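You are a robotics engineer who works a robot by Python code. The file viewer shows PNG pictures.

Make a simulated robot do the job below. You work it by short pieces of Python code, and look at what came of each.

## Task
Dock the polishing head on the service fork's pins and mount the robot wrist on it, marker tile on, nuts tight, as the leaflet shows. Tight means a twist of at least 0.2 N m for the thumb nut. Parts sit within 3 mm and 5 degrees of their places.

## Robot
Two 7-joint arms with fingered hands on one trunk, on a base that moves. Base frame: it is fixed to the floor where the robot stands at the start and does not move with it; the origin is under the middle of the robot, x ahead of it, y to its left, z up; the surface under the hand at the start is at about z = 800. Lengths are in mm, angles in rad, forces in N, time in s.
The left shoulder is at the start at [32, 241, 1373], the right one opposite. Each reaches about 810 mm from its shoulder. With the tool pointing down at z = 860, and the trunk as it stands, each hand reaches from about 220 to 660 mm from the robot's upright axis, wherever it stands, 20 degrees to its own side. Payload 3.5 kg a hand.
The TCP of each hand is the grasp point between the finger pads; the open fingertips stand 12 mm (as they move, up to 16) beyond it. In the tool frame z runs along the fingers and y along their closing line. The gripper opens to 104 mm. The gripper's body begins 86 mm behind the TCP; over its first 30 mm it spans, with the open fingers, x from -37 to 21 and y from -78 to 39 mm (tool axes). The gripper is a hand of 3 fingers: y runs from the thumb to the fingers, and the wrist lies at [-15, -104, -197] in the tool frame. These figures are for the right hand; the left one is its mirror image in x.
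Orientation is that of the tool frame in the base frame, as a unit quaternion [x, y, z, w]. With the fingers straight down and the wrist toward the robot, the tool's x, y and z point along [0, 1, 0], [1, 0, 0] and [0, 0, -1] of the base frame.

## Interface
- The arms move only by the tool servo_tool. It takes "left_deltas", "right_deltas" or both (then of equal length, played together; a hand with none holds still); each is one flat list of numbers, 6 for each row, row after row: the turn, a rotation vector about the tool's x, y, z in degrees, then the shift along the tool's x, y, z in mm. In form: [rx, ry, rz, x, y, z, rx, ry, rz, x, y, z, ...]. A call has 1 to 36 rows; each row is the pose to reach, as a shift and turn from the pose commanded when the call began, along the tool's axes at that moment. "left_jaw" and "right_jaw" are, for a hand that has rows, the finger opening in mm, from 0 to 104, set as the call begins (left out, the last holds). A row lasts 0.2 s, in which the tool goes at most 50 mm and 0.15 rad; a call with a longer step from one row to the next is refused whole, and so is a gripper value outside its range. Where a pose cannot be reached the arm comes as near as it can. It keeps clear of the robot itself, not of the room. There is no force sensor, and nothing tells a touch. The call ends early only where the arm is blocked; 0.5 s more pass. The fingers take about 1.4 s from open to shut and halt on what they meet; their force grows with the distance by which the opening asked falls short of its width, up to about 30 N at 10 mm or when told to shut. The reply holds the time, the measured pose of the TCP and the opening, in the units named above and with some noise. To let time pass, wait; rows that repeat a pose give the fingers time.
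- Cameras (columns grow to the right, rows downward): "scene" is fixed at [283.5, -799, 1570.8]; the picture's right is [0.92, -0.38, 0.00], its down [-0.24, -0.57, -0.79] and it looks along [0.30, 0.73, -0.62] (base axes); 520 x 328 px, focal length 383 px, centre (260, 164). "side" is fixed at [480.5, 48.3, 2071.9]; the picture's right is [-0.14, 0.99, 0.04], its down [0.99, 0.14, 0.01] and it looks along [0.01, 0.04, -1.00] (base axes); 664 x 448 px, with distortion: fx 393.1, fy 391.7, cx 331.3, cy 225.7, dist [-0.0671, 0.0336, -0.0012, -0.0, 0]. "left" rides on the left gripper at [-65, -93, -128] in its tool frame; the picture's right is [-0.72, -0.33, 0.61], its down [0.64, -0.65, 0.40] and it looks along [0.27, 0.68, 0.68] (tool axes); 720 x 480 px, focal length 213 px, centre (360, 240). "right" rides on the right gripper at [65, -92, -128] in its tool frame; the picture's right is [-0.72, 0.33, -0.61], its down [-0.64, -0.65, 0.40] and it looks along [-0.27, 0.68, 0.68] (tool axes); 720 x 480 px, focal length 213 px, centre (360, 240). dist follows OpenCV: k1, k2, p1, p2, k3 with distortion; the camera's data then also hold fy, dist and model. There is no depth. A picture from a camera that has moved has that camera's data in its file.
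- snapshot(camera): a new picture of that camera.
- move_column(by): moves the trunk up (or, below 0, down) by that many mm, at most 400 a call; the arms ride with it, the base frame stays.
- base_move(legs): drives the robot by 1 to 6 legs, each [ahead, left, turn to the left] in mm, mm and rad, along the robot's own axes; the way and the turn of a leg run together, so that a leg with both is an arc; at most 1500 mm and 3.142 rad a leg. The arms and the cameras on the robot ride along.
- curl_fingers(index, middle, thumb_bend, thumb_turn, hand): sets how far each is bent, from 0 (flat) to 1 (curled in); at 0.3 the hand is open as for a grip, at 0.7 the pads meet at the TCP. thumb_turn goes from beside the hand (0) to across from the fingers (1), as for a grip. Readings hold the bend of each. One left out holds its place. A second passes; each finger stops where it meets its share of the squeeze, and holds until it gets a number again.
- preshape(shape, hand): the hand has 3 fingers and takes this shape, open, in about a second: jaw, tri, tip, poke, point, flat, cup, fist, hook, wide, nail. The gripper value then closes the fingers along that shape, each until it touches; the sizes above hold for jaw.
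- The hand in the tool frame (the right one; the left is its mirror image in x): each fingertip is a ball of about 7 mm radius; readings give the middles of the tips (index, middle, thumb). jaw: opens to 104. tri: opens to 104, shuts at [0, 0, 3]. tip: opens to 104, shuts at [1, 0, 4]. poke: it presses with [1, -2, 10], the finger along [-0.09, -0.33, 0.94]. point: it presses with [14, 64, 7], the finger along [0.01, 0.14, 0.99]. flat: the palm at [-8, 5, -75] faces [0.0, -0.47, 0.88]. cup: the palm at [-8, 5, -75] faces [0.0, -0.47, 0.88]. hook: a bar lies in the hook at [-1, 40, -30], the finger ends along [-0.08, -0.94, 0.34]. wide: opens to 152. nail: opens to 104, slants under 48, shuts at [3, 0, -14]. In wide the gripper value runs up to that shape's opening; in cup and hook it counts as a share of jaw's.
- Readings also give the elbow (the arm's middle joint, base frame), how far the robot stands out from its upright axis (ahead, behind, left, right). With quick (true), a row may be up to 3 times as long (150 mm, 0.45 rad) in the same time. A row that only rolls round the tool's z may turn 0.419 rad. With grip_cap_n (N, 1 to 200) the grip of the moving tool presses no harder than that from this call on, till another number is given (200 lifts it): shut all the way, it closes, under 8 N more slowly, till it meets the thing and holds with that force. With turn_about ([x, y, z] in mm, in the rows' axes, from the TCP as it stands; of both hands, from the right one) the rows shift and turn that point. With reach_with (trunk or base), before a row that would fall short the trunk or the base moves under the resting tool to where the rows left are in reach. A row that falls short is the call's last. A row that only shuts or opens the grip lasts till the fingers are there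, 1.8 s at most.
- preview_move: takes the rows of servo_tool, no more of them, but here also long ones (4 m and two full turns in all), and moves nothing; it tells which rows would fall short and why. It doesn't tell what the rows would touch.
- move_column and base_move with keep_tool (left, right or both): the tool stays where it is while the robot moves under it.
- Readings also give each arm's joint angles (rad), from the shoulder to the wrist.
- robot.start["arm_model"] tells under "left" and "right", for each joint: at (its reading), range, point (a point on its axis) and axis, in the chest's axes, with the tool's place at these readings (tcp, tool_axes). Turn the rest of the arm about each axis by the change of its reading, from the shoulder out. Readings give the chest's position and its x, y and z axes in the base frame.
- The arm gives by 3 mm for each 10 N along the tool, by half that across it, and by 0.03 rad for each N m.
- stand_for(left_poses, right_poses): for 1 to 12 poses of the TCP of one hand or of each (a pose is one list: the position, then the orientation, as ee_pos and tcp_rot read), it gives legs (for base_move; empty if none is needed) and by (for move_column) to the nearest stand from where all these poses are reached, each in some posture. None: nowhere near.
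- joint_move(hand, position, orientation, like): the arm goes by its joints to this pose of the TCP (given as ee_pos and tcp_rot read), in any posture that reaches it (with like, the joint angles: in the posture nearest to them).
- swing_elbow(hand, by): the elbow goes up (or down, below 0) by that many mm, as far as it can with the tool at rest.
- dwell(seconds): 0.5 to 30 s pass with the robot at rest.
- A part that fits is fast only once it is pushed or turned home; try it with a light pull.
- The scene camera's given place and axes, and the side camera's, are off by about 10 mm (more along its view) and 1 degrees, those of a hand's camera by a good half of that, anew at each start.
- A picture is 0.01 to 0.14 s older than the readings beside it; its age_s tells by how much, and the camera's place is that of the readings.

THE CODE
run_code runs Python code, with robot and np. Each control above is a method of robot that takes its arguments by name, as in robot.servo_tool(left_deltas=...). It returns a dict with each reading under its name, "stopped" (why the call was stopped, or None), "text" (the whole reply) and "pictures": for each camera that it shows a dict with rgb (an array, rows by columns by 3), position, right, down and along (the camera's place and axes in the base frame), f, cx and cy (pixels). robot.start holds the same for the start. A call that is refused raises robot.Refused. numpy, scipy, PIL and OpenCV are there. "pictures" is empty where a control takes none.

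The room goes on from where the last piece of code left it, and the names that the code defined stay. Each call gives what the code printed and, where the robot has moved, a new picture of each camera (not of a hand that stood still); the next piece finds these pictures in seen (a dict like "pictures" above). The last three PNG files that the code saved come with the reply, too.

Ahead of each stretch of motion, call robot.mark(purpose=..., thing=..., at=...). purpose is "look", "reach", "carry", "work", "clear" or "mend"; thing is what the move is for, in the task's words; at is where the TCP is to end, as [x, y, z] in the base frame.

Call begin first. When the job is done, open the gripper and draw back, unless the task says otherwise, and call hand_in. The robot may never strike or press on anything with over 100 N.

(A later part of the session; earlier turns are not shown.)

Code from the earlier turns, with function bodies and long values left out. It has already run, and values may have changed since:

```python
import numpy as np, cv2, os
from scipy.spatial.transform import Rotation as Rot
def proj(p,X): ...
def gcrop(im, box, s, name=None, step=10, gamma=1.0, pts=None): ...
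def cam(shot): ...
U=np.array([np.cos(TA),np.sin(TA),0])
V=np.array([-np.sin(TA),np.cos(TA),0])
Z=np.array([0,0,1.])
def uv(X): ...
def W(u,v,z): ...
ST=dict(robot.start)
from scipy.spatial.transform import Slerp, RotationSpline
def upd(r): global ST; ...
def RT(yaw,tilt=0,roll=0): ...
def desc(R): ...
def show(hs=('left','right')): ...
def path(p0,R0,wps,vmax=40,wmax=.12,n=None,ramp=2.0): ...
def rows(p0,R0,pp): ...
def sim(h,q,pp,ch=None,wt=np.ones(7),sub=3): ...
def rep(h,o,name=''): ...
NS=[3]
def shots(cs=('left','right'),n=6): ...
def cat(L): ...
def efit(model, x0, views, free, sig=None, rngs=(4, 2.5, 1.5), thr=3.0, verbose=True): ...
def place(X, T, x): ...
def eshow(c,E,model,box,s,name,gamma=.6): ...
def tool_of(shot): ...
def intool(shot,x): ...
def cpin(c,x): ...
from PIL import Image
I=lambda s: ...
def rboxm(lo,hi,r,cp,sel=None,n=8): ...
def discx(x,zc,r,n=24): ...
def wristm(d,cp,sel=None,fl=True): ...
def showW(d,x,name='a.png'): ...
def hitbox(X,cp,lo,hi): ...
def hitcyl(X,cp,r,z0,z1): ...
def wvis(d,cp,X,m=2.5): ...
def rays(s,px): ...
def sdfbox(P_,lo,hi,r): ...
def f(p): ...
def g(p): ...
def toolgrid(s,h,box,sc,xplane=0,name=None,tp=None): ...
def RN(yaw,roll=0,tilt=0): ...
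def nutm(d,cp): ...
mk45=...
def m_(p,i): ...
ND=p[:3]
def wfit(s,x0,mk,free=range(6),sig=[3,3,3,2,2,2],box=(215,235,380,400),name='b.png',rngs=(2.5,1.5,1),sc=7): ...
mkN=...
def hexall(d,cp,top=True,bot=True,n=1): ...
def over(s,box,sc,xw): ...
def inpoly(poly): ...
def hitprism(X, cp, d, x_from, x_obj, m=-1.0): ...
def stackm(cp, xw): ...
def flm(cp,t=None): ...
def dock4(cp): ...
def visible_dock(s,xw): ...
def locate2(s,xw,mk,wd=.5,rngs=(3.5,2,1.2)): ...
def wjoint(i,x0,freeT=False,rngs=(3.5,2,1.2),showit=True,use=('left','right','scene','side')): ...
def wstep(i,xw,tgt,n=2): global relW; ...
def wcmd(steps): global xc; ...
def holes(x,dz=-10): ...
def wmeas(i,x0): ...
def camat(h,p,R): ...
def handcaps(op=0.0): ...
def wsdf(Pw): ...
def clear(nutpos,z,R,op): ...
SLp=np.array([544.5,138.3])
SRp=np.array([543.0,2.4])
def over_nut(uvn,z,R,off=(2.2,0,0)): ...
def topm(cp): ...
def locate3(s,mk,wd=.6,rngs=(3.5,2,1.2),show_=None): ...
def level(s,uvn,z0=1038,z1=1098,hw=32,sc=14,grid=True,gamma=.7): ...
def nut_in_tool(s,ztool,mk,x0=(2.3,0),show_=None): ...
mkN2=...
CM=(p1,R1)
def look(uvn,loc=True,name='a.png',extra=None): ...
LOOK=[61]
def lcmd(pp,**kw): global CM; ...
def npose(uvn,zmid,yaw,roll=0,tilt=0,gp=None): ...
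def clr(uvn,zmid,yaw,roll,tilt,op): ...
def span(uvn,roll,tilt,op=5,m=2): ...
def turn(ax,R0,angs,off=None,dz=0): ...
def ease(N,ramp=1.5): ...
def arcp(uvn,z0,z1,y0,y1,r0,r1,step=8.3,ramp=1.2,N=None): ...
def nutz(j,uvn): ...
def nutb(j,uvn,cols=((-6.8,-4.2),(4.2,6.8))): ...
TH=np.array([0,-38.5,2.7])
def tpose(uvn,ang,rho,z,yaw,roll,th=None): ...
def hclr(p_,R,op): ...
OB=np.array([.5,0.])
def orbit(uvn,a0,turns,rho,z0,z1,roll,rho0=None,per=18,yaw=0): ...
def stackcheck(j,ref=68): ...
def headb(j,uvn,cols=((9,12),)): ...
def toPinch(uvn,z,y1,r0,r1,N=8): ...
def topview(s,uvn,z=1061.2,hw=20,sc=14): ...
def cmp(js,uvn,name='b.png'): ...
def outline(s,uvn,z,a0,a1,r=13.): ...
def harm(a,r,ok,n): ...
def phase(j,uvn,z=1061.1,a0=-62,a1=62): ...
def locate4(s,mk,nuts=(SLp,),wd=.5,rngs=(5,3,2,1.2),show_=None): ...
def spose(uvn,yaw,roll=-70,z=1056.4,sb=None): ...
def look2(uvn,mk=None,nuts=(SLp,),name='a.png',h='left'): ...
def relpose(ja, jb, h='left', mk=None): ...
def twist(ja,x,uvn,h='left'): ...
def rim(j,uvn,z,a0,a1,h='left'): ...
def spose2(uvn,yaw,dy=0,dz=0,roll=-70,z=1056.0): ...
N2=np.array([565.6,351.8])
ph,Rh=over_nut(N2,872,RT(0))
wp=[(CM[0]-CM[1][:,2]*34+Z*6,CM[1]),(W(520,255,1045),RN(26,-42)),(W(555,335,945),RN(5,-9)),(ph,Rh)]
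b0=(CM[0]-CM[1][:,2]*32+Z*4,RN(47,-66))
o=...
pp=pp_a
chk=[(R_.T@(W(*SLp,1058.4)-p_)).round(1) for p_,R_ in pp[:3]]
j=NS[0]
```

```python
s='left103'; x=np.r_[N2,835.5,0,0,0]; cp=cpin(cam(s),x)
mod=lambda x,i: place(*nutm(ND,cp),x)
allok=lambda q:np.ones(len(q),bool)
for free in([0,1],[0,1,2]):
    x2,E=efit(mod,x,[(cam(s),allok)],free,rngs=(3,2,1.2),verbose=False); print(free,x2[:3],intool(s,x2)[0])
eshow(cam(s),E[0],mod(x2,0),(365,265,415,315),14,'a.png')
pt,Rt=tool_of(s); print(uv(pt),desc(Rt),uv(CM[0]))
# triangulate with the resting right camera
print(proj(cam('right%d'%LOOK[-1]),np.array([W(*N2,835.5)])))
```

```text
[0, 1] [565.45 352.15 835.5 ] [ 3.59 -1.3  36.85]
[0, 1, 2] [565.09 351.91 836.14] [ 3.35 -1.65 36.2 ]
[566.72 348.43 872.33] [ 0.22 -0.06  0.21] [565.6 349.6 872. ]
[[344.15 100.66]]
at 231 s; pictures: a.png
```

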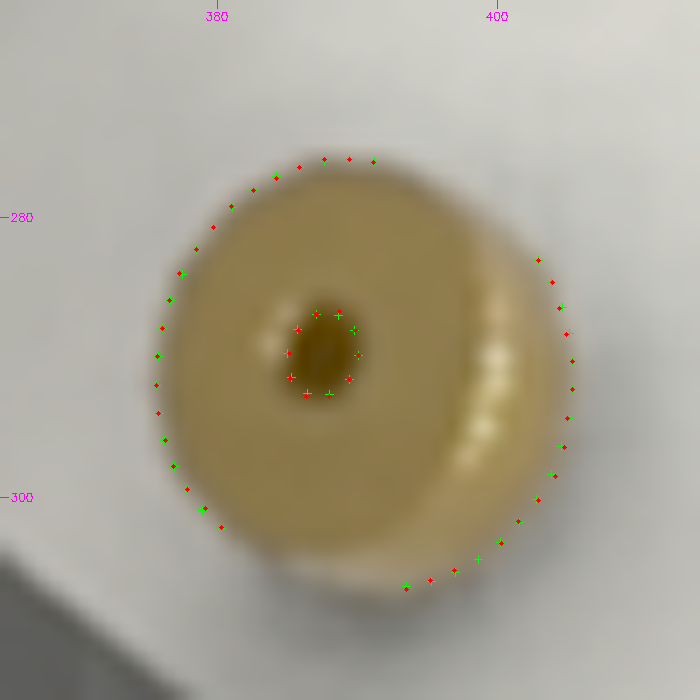

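```python
tg=CM[0]+CM[1]@np.array([1.3,-1.45,37.2])
robot.mark(purpose='reach',thing='second thumb nut',at=[float(x) for x in tg])
r=lcmd([(CM[0]+(tg-CM[0])*s,CM[1]) for s in ease(5,1.5)],left_jaw=42); print(ST['left_gripper_width'],ST['left_fingertips'])
j=NS[0]; shots(('left',),6); s='left%d'%j
x=np.r_[N2,835.5,0,0,0]; cp=cpin(cam(s),x)
for free in([0,1],[0,1,2]):
    x2,E=efit(mod,x,[(cam(s),mk45)],free,rngs=(3,2,1.2),verbose=False); print(free,x2[:3],intool(s,x2)[0])
eshow(cam(s),E[0],mod(x2,0),(325,235,415,325),10,'a.png'); show(['left'])
```

```text
40.0 [[-6.3, 25.0, 3.2], [11.5, 26.3, 4.4], [-0.1, -28.1, 3.2]]
shots 104
[0, 1] [563.93 351.73 835.5 ] [ 2.45  0.43 -1.32]
[0, 1, 2] [563.05 351.05 836.91] [ 1.78 -0.46 -2.73]
left uvz [564.58 349.12 833.2 ] yaw,tilt,roll [0.19 0.08 0.09] w 40.0 elbow [ 233.56  404.43 1190.9 ] q [0.473, 0.876, -0.949, 1.115, 0.651, -0.415, 0.656]
t 232.2 base [45.5, -23.5, -0.001] chest [51.2, -24.7, 1374.8] [0.9995, 0.0013, -0.032]
at 232 s; pictures: scene, left, side, a.png
```

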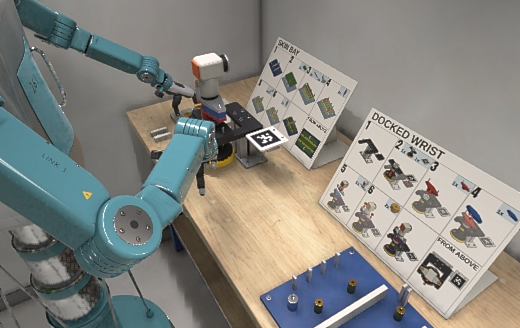

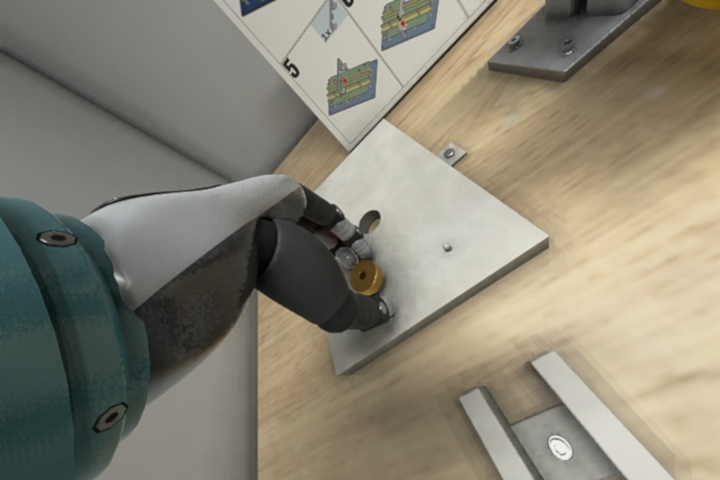

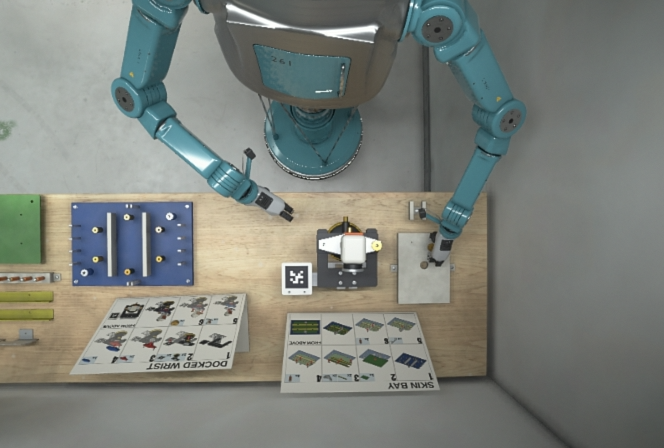

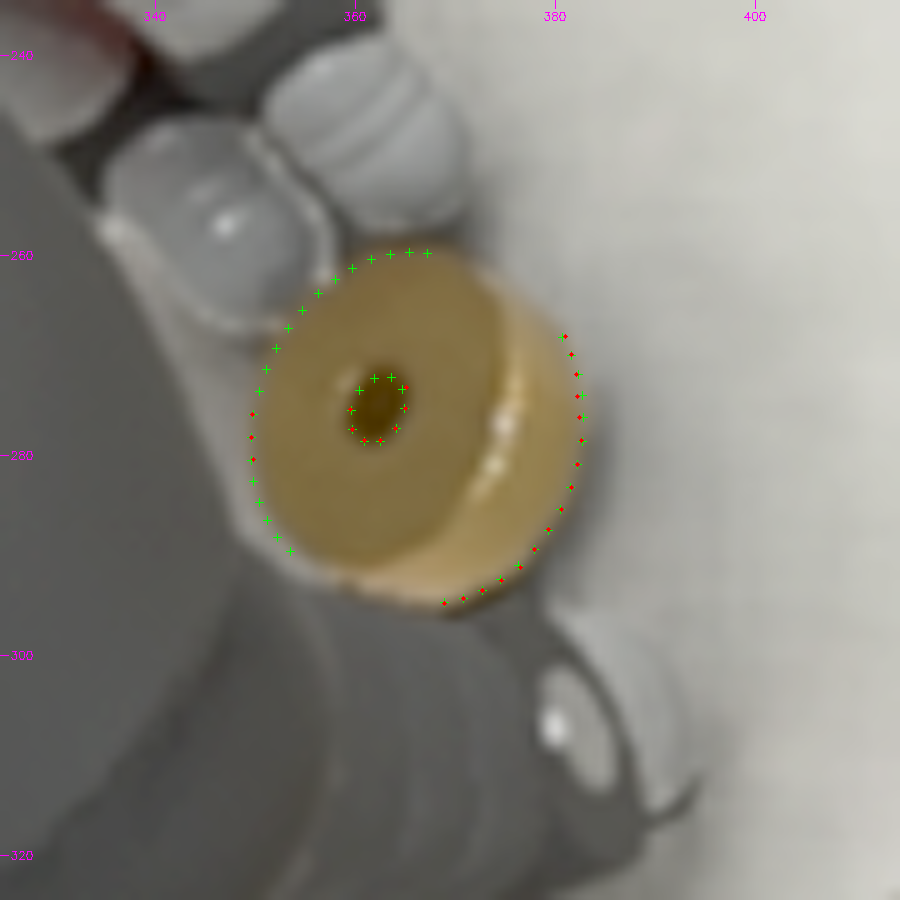

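```python
r=lcmd([CM],left_jaw=0,grip_cap_n=22); print(ST['left_gripper_width'],ST['left_fingertips'])
j=NS[0]; shots(('left',),6); s='left%d'%j
o_,x_=nut_in_tool(s,-1.8,mkN2,show_='a.png'); print('nut in tool',o_)
pe,Re=over_nut(SRp,1084,RN(26),off=(2.4,0,0))
wp=[(CM[0]+Z*30,CM[1]),(W(520,290,990),RN(2)),(W(448,150,1085),RN(8)),(W(442,50,1098),RN(16)),(W(480,-8,1096),RN(23)),(pe,Re)]
pp=path(*CM,wp,vmax=40,wmax=.12,ramp=2.5)
o=sim('left',ST['left_joint angles'],pp); rep('left',o); print(len(pp),[hclr(*p,0) for p in pp]); print([uv(p).round().tolist() for p,_ in pp])
print([ (y,hclr(*over_nut(SRp,1064,RN(y),off=(2.4,0,0)),0)) for y in range(-20,41,5)])
```

```text
20.1 [[-5.2, 12.7, 3.7], [10.3, 15.9, 4.1], [-0.8, -17.8, 1.8]]
shots 105
nut in tool [ 3.82 -0.83 -1.79]
 elbow vmax 468 zmin 1174 end elbow [ 345.  215. 1196.] wrist vmax 366 q [ 0.91  0.23 -1.    1.7   0.2  -1.96  1.46] margin [ 1.56  0.62  1.52  0.12  2.2  -0.15  1.49]
18 [181.4, 181.4, 176.4, 154.8, 126.4, 131.8, 122.4, 110.3, 86.4, 62.3, 37.1, 20.9, 21.4, 18.8, 18.4, 15.8, 9.2, 5.9]
[[564.0, 351.0, 843.0], [564.0, 351.0, 866.0], [559.0, 344.0, 902.0], [547.0, 328.0, 936.0], [532.0, 308.0, 966.0], [517.0, 286.0, 995.0], [501.0, 261.0, 1020.0], [483.0, 235.0, 1043.0], [466.0, 205.0, 1063.0], [453.0, 172.0, 1079.0], [446.0, 135.0, 1088.0], [443.0, 96.0, 1094.0], [442.0, 57.0, 1098.0], [452.0, 20.0, 1098.0], [478.0, -8.0, 1096.0], [515.0, -9.0, 1090.0], [537.0, -3.0, 1086.0], [544.0, 0.0, 1084.0]]
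[(-20, 3.7), (-15, 6.0), (-10, 8.0), (-5, 10.1), (0, 11.7), (5, 12.4), (10, 12.2), (15, 10.2), (20, 8.1), (25, 6.2), (30, 4.2), (35, 2.3), (40, 0.5)]
at 234 s; pictures: scene, left, side, a.png
```

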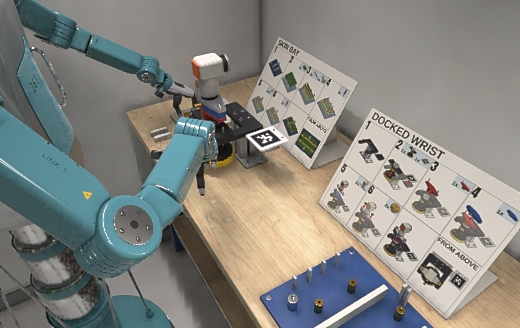

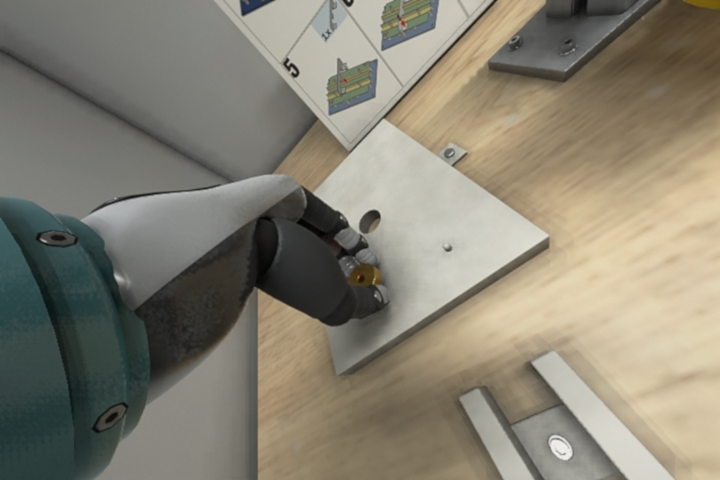

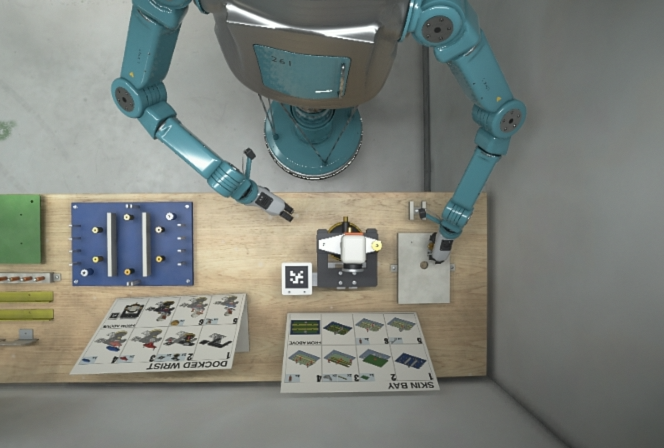

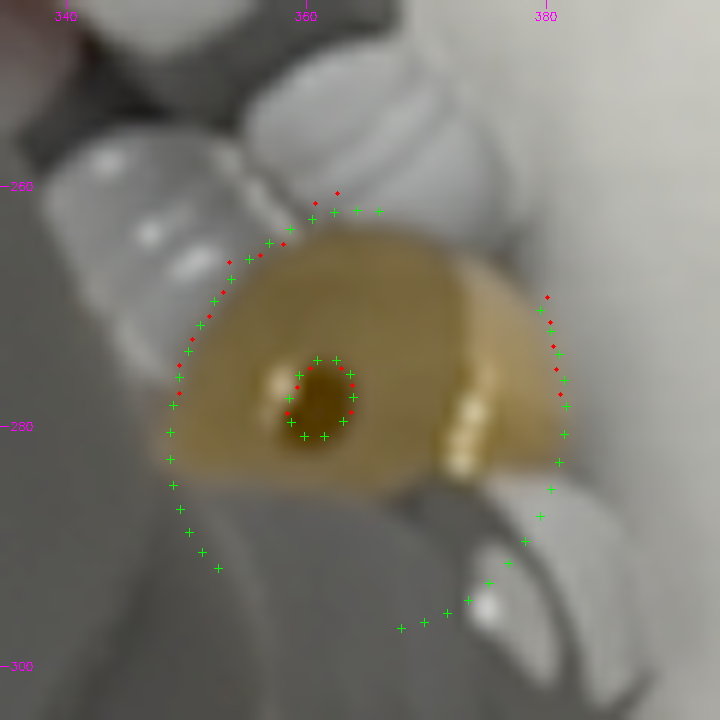

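```python
OF2=np.array([3.6,-1.1,0])
pe,Re=over_nut(SRp,1084,RN(26),off=OF2)
wp=[(CM[0]+Z*30,CM[1]),(W(522,285,985),RN(1,0,6)),(W(452,150,1078),RN(4,0,16)),(W(448,50,1090),RN(10,0,17)),(W(484,-9,1092),RN(18,0,10)),(pe,Re)]
pp=path(*CM,wp,vmax=40,wmax=.12,ramp=2.5)
o=sim('left',ST['left_joint angles'],pp); rep('left',o); print(len(pp),[hclr(*p,0) for p in pp]); print([round(a[5],2) for a,b in o],[round(uv(b[3])[1]) for a,b in o])
print(desc(RN(0,0,16)),RN(0,0,16)[:,2]@U)
print(robot.preview_move(left_deltas=rows(*CM,pp))['text'])
```

```text
elbow vmax 458 zmin 1197 end elbow [ 362.  228. 1223.] wrist vmax 366 q [ 1.03  0.29 -1.15  1.69  0.36 -1.92  1.59] margin [1.61 0.69 1.41 0.33 2.04 0.01 1.41]
18 [181.4, 181.3, 174.8, 151.1, 121.2, 117.3, 105.5, 100.3, 77.2, 46.5, 16.0, 2.8, 2.8, 5.0, 15.5, 15.6, 9.8, 6.4]
[np.float64(-0.43), np.float64(-0.49), np.float64(-0.61), np.float64(-0.75), np.float64(-0.89), np.float64(-1.04), np.float64(-1.19), np.float64(-1.35), np.float64(-1.51), np.float64(-1.66), np.float64(-1.78), np.float64(-1.88), np.float64(-1.96), np.float64(-2.0), np.float64(-1.99), np.float64(-1.96), np.float64(-1.93), np.float64(-1.92)] [411, 424, 440, 451, 456, 458, 456, 450, 437, 415, 383, 346, 305, 266, 240, 230, 228, 228]
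[ 0. 16. -0.] -0.27563735581699916
every row is in reach
left fingertips at the last pose, as now bent (base frame): [[556.0, 76.0, 1078.0], [549.0, 92.0, 1078.0], [527.0, 63.0, 1080.0]]
at 234 s; pictures: scene, side
```

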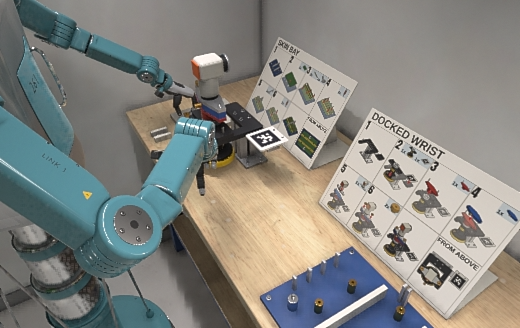

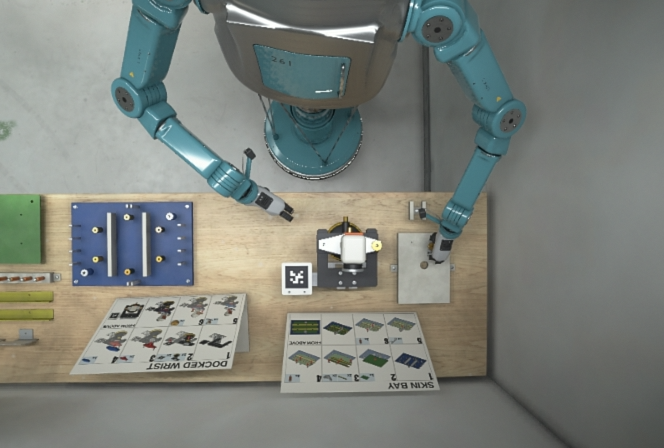

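```python
wp=[(CM[0]+Z*30,CM[1]),(W(524,285,985),RN(1,0,-5)),(W(460,160,1078),RN(4,0,-15)),(W(456,50,1090),RN(10,0,-17)),(W(486,-10,1092),RN(18,0,-11)),(pe,Re)]
pp=path(*CM,wp,vmax=38,wmax=.12,ramp=2.5)
o=sim('left',ST['left_joint angles'],pp); rep('left',o); cl=[hclr(*p,0) for p in pp]; print(len(pp),cl); print([round(float(a[5]),2) for a,b in o],[round(uv(b[3])[1]) for a,b in o])
print([uv(p).round().tolist() for p,_ in pp])
tx=robot.preview_move(left_deltas=rows(*CM,pp))['text']; print(tx)
if min(cl[:-3])>14 and tx.startswith('every') and max(uv(b[3])[1] for a,b in o)<475:
    robot.mark(purpose='carry',thing='second thumb nut',at=[float(x) for x in pe])
    r=lcmd(pp); show(['left']); print(ST['left_fingertips'])
```

```text
elbow vmax 469 zmin 1133 end elbow [ 314.  183. 1160.] wrist vmax 366 q [ 0.75  0.09 -0.77  1.69 -0.08 -1.97  1.21] margin [ 1.44  0.5   1.52  0.05  2.2  -0.03  1.69]
19 [181.4, 181.4, 176.8, 158.3, 130.3, 136.4, 130.9, 114.9, 92.7, 71.9, 44.4, 21.2, 18.4, 19.3, 20.4, 23.2, 19.2, 10.7, 6.4]
[-0.43, -0.49, -0.58, -0.67, -0.77, -0.87, -0.98, -1.11, -1.26, -1.43, -1.6, -1.75, -1.87, -1.97, -2.02, -2.04, -2.01, -1.98, -1.97] [411, 423, 439, 452, 461, 466, 469, 469, 462, 445, 413, 371, 325, 277, 230, 198, 186, 183, 183]
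[[564.0, 351.0, 842.0], [564.0, 351.0, 864.0], [560.0, 344.0, 898.0], [550.0, 328.0, 929.0], [537.0, 308.0, 958.0], [524.0, 286.0, 984.0], [510.0, 263.0, 1009.0], [495.0, 240.0, 1033.0], [479.0, 214.0, 1054.0], [466.0, 184.0, 1070.0], [459.0, 149.0, 1080.0], [456.0, 113.0, 1085.0], [455.0, 76.0, 1088.0], [457.0, 40.0, 1090.0], [470.0, 5.0, 1092.0], [495.0, -11.0, 1092.0], [521.0, -10.0, 1088.0], [539.0, -4.0, 1085.0], [546.0, -0.0, 1084.0]]
every row is in reach
left fingertips at the last pose, as now bent (base frame): [[556.0, 76.0, 1078.0], [549.0, 92.0, 1078.0], [527.0, 63.0, 1080.0]]
left uvz [ 546.43   -3.48 1083.1 ] yaw,tilt,roll [25.95  0.25 -0.26] w 16.5 elbow [ 304.47  168.16 1151.2 ] q [0.7, 0.033, -0.696, 1.682, -0.178, -1.957, 1.126]
t 237.9 base [45.5, -23.5, -0.001] chest [51.3, -24.8, 1374.3] [0.9995, 0.0013, -0.0322]
[[-6.9, 12.8, 2.5], [10.3, 15.9, 4.1], [0.8, -17.0, 2.2]]
at 238 s; pictures: scene, left, side
```

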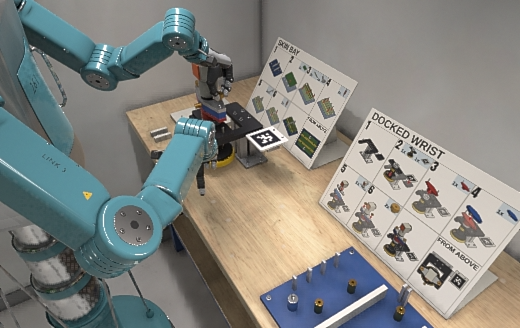

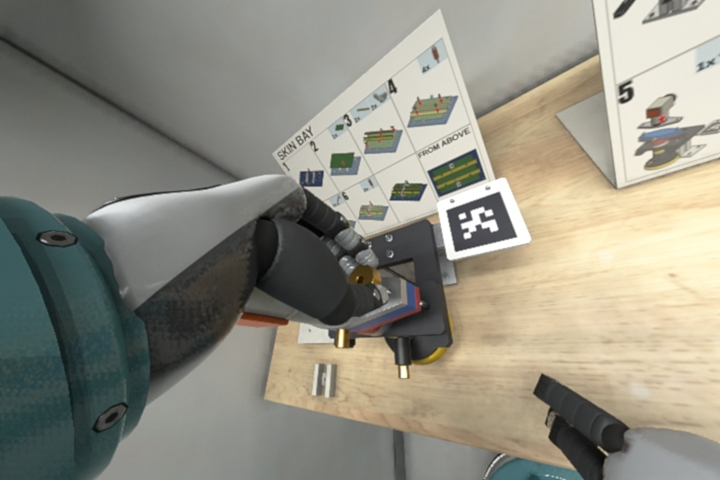

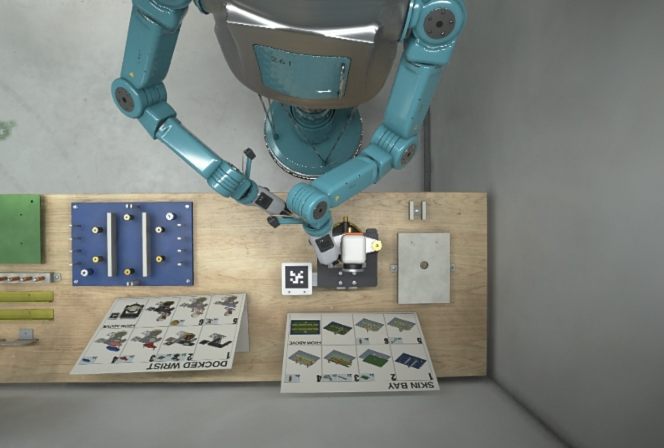

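```python
j106=look(SRp); print(stackcheck(j106,ref=103))
s='left%d'%j106
locate3(s,mkN,rngs=(2,1.2),show_=((300,200,480,390),6,'c.png'))
o_,x_=nut_in_tool(s,-1.8,mkN2,x0=(3.5,-1),show_='b.png'); print('nut in tool',o_,'uvz',x_[:3],'off stud',x_[:2]-SRp)
print(proj(cam('right%d'%j106),np.array([W(*SRp,1054)])),uv(cam('right%d'%j106)['position']))
```

```text
shots 106
tool [ 547.12   -1.6  1083.59] [26.09  0.32  0.06] nut [ 3.05 -1.85] w 16.5 [[-6.9, 12.8, 2.5], [10.3, 15.9, 4.1], [0.8, -17.0, 2.2]] t 237.9
{'wrist': [1.34, -7.32], 'blue': [-0.11, -0.22], 'head': [-0.16, 0.04], 'fork': [-0.01, -0.03], 'leaflet': [-0.13, 0.08]}
locate left106 [-0.29 -0.13  0.14] [-0.22 -0.41  1.17] n 336 med 0.17
nut in tool [ 5.04 -1.5  -1.8 ] uvz [ 543.56    2.22 1085.46] off stud [ 0.56 -0.18]
[[487.7  124.42]] [ 330.17 -172.02 1071.96]
at 238 s; pictures: a.png, c.png, b.png
```

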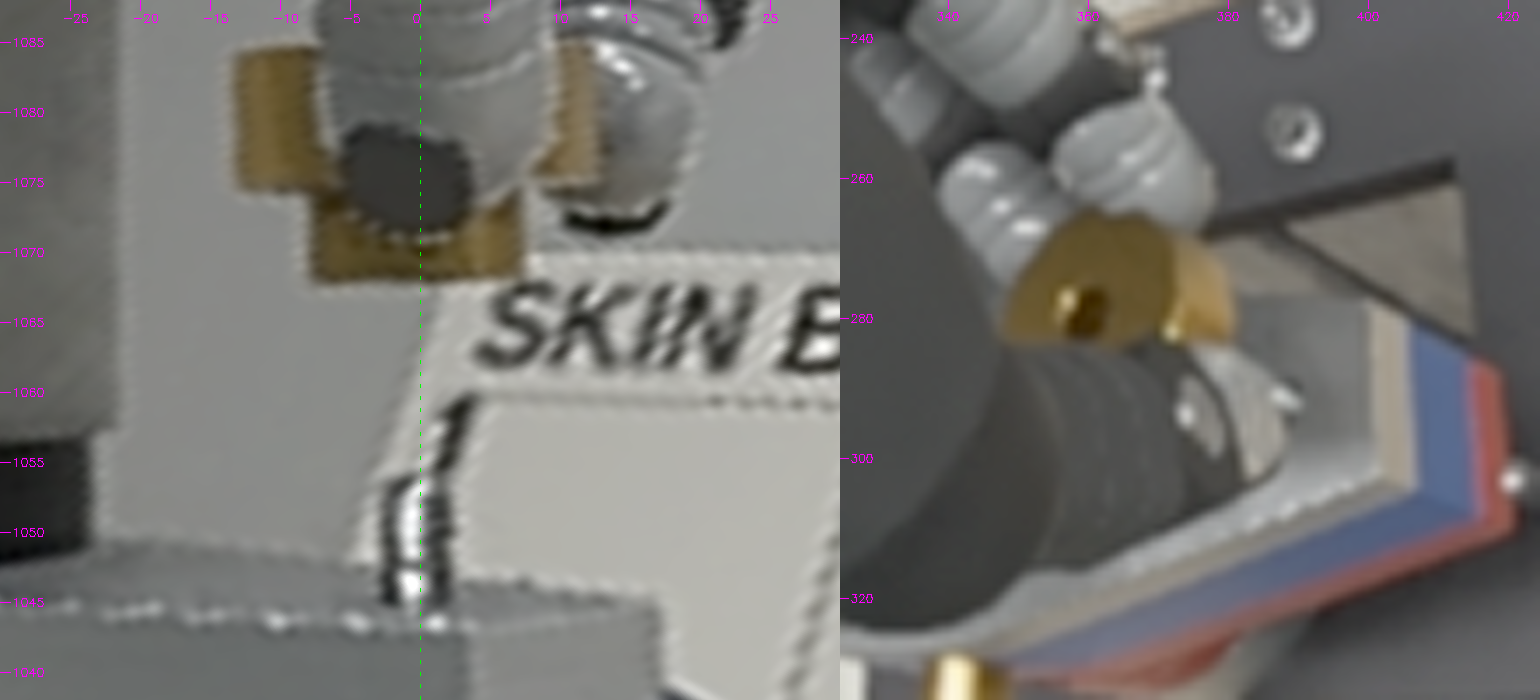

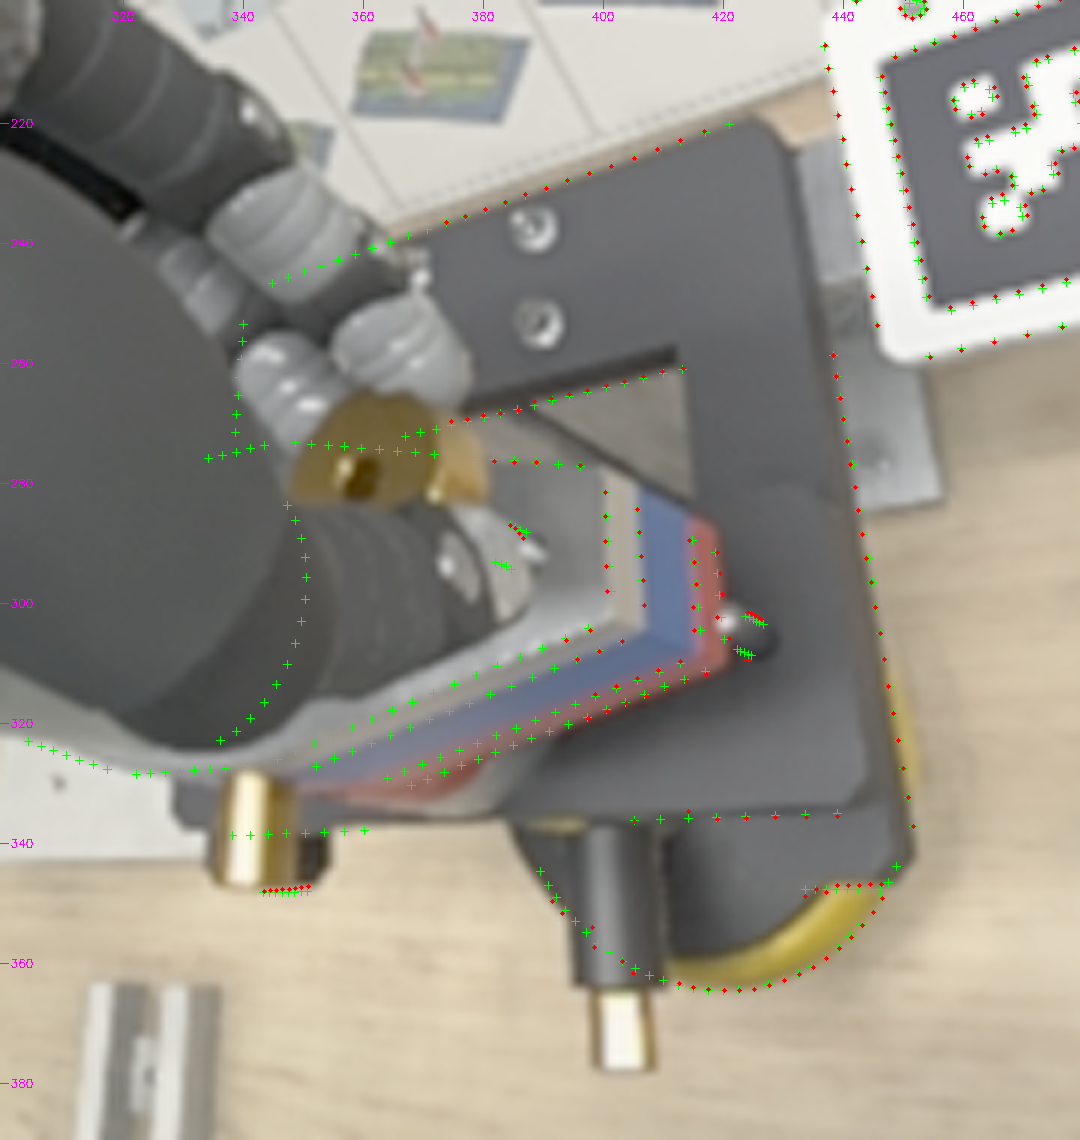

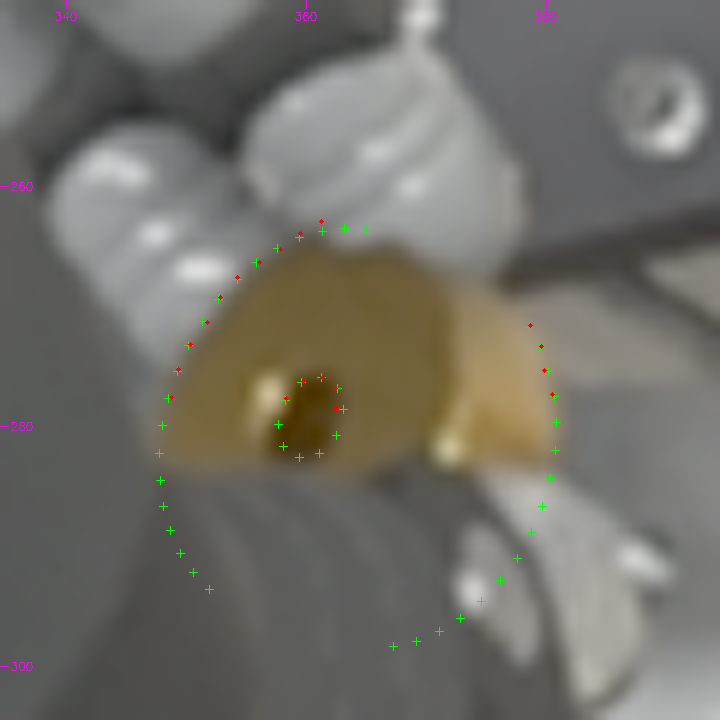

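```python
dv=W(*SRp,0)-cam('right%d'%j106)['position']; dv[2]=0; dv/=np.linalg.norm(dv)
NB=np.array([5.2,-1.1,15.9])   # nut bottom in the tool frame
Rn=Rot.from_rotvec(dv*np.radians(1.4)).as_matrix()@CM[1]
b_=CM[0]+CM[1]@NB; b1=b_-U*.5-V*.3-Z*12.6
p0=CM; sl_=Slerp([0,1],Rot.from_matrix([p0[1],Rn]))
pp=[(b_+(b1-b_)*s-sl_(s).as_matrix()@NB,sl_(s).as_matrix()) for s in ease(4,1.5)]
robot.mark(purpose='carry',thing='second thumb nut onto the right stud',at=[float(x) for x in pp[-1][0]-Z*8])
r=lcmd(pp)
j107=look(SRp); s='left%d'%j107
o_,x_=nut_in_tool(s,-1.1,mkN2,x0=(5,-1)); print('nut in tool',o_,'uvz',x_[:3],'off stud',x_[:2]-SRp)
```

```text
shots 107
tool [ 546.62   -1.93 1070.51] [26.12  0.64  1.49] nut [ 2.49 -2.11] w 16.5 [[-6.9, 12.8, 2.5], [10.3, 15.9, 4.1], [0.8, -17.0, 2.2]] t 239.0
nut in tool [ 5.64 -1.1  -1.08] uvz [ 543.18    2.63 1071.75] off stud [0.18 0.23]
at 239 s; pictures: scene, left, side, a.png
```

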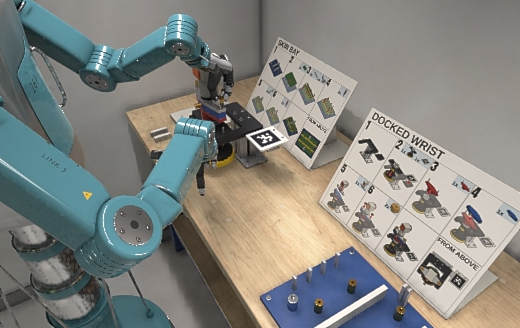

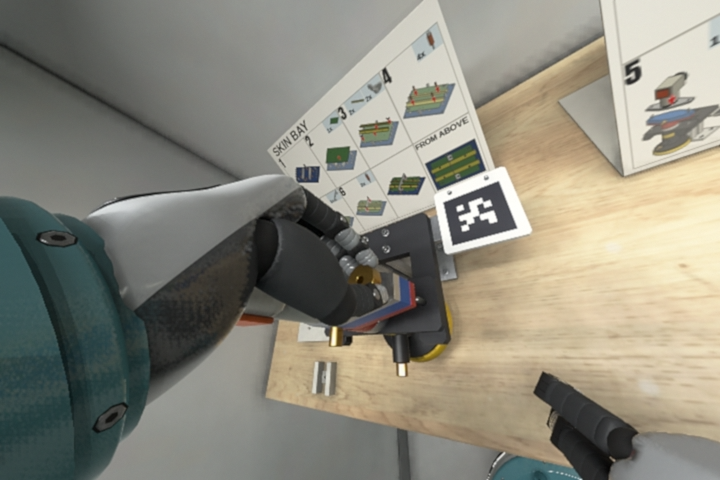

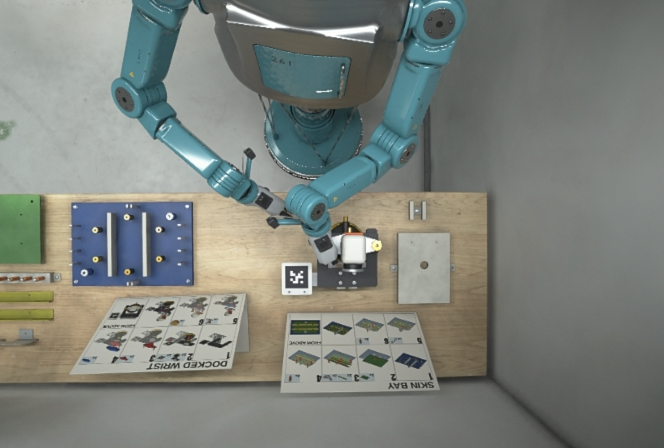

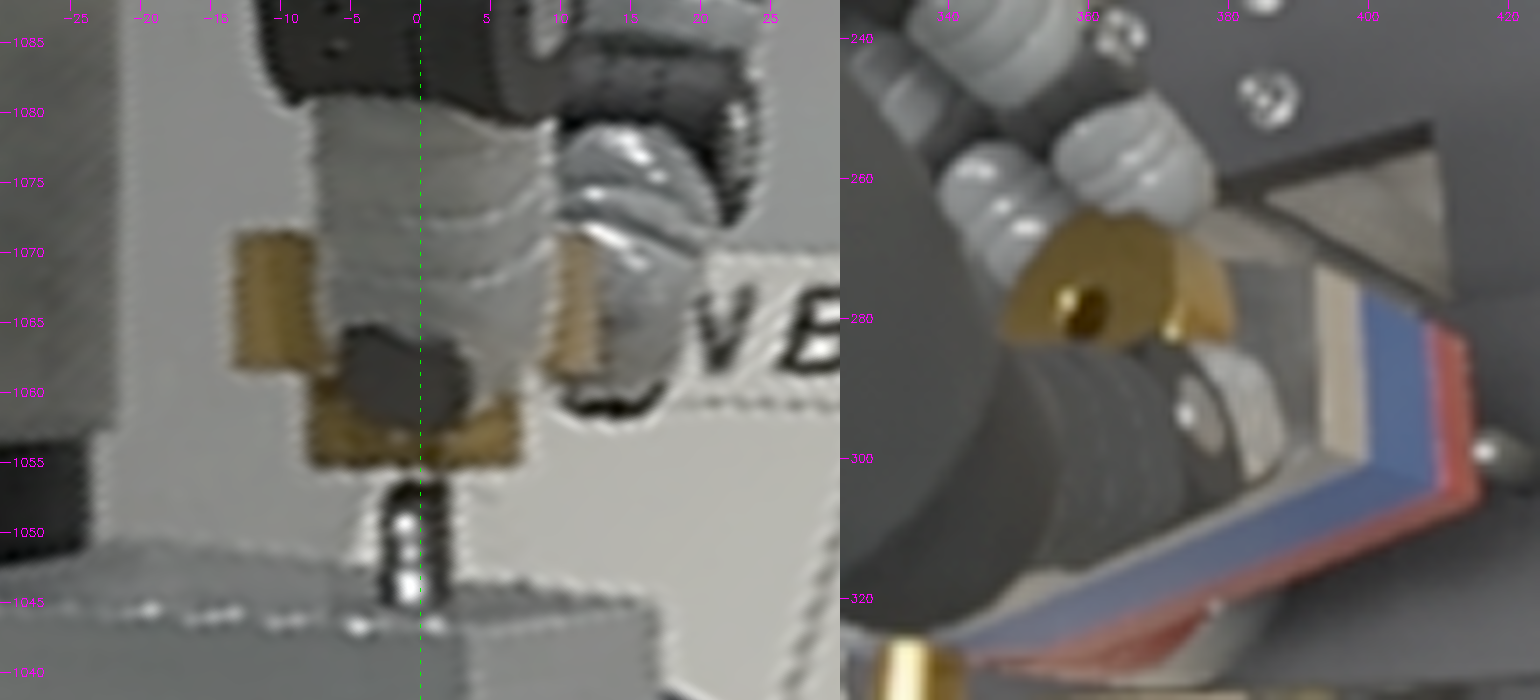

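```python
p0=CM; r=lcmd([(p0[0]-Z*7.8*s-(U*.1+V*.15)*s,p0[1]) for s in ease(4,1.5)])
j108=look(SRp); s='left%d'%j108; print(uv(CM[0]))
o_,x_=nut_in_tool(s,-1.1,mkN2,x0=(5,-1)); print('nut in tool',o_,'uvz',x_[:3],'off stud',x_[:2]-SRp, nutb(j108,SRp),stackcheck(j108,ref=103))
```

```text
shots 108
tool [ 547.01   -2.37 1064.69] [26.14  0.65  1.59] nut [ 2.87 -2.54] w 16.5 [[-6.3, 10.4, 3.1], [10.3, 15.9, 4.1], [0.8, -17.0, 2.2]] t 239.9
[ 545.21   -1.1  1063.47]
nut in tool [ 5.74 -0.96 -1.08] uvz [ 543.65    2.34 1065.94] off stud [ 0.65 -0.06] [1048.67, 1048.5] {'wrist': [2.2, -5.94], 'blue': [-0.07, -0.19], 'head': [-0.11, 0.04], 'fork': [0.02, -0.01], 'leaflet': [-0.09, 0.13]}
at 240 s; pictures: scene, left, side, a.png
```

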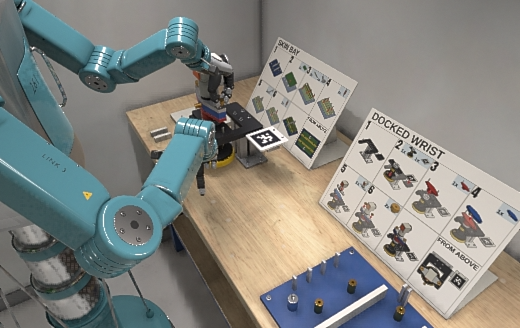

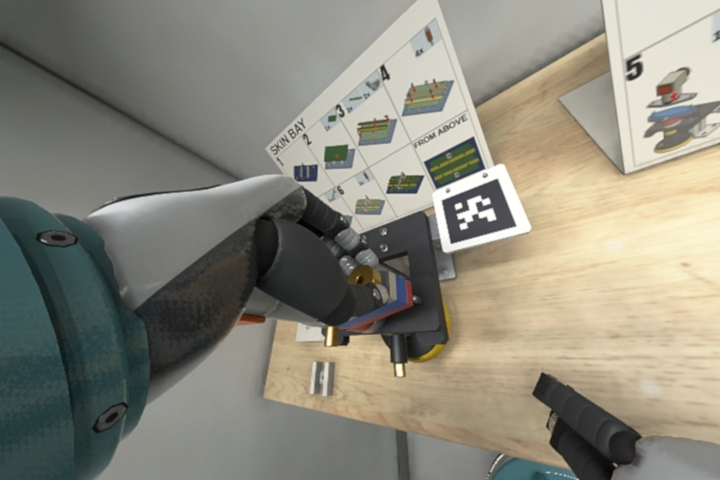

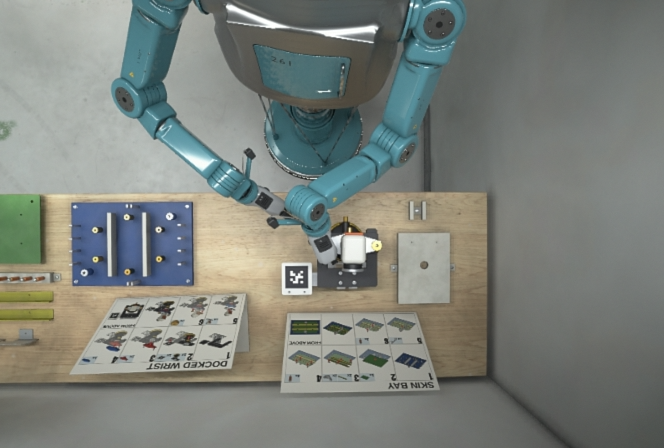

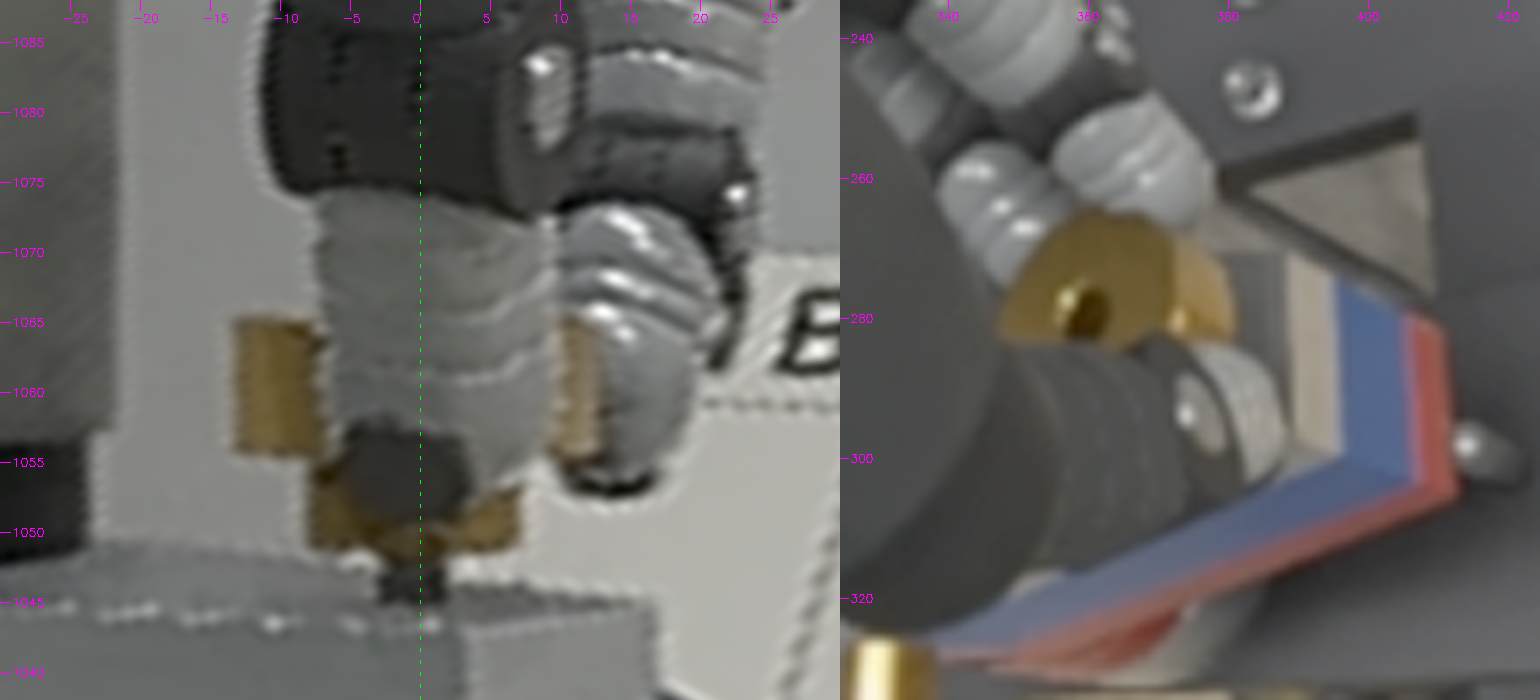

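```python
off=np.array([5.7,-1.0,0]); ax=CM[0]+CM[1]@off
pp=turn(ax,CM[1],-45*ease(7,1.5),off=off,dz=-.3)
print([hclr(p_+U*1.5-V*1.2,R_,0) for p_,R_ in pp],TH,OB); rep('left',sim('left',ST['left_joint angles'],pp))
assert min(hclr(p_+U*1.5-V*1.2,R_,0) for p_,R_ in pp)>4
robot.mark(purpose='work',thing='second thumb nut: start the thread',at=[float(x) for x in pp[-1][0]])
r=lcmd(pp)
j109=look(SRp); print(nutb(j109,SRp),stackcheck(j109,ref=103),uv(CM[0]))
```

```text
[10.7, 14.3, 17.7, 17.0, 13.7, 10.3, 8.9] [  0.  -38.5   2.7] [0.5 0. ]
 elbow vmax 246 zmin 1141 end elbow [ 295.  246. 1145.] wrist vmax 41 q [ 0.64  0.29 -0.69  1.83  0.28 -1.56  0.56] margin [1.79 0.45 1.85 0.68 2.58 0.1  1.9 ]
shots 109
tool [ 542.45   -2.51 1063.63] [-18.92  -0.09   1.29] nut [ 0.26 -2.56] w 17.3 [[-5.1, 12.2, 2.5], [11.6, 15.1, 3.2], [-2.0, -16.6, 2.2]] t 241.8
Traceback (most recent call last):
  File "code190", line 7, in <module>
    j109=look(SRp); print(nutb(j109,SRp),stackcheck(j109,ref=103),uv(CM[0]))
                                         ~~~~~~~~~~^^^^^^^^^^^^^^
  File "code139", line 5, in stackcheck
    return {nm:shift(R_(ref),R_(j),bx)[0].tolist() for nm,bx in dict(wrist=(530,20,600,80),blue=(410,70,440,100),head=(326,145,365,180),fork=(360,92,385,120),leaflet=(490,112,520,160)).items()}
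               ~~~~~^^^^^^^^^^^^^^^^^^
  File "code71", line 11, in shift
    cc,M=cv2.findTransformECC(A[y0:y1,x0:x1],B,M,cv2.MOTION_TRANSLATION,(3,100,1e-5),None,3); return (M[:,2]-[x0,y0]).round(2),round(cc,3)
         ~~~~~~~~~~~~~~~~~~~~^^^^^^^^^^^^^^^^^^^^^^^^^^^^^^^^^^^^^^^^^^^^^^^^^^^^^^^^^^^^^^^
cv2.error: OpenCV(4.12.0) /io/opencv/modules/video/src/ecc.cpp:589: error: (-7:Iterations do not converge) The algorithm stopped before its convergence. The correlation is going to be minimized. Images may be uncorrelated or non-overlapped in function 'findTransformECC'
at 242 s; pictures: scene, left, side, a.png
```

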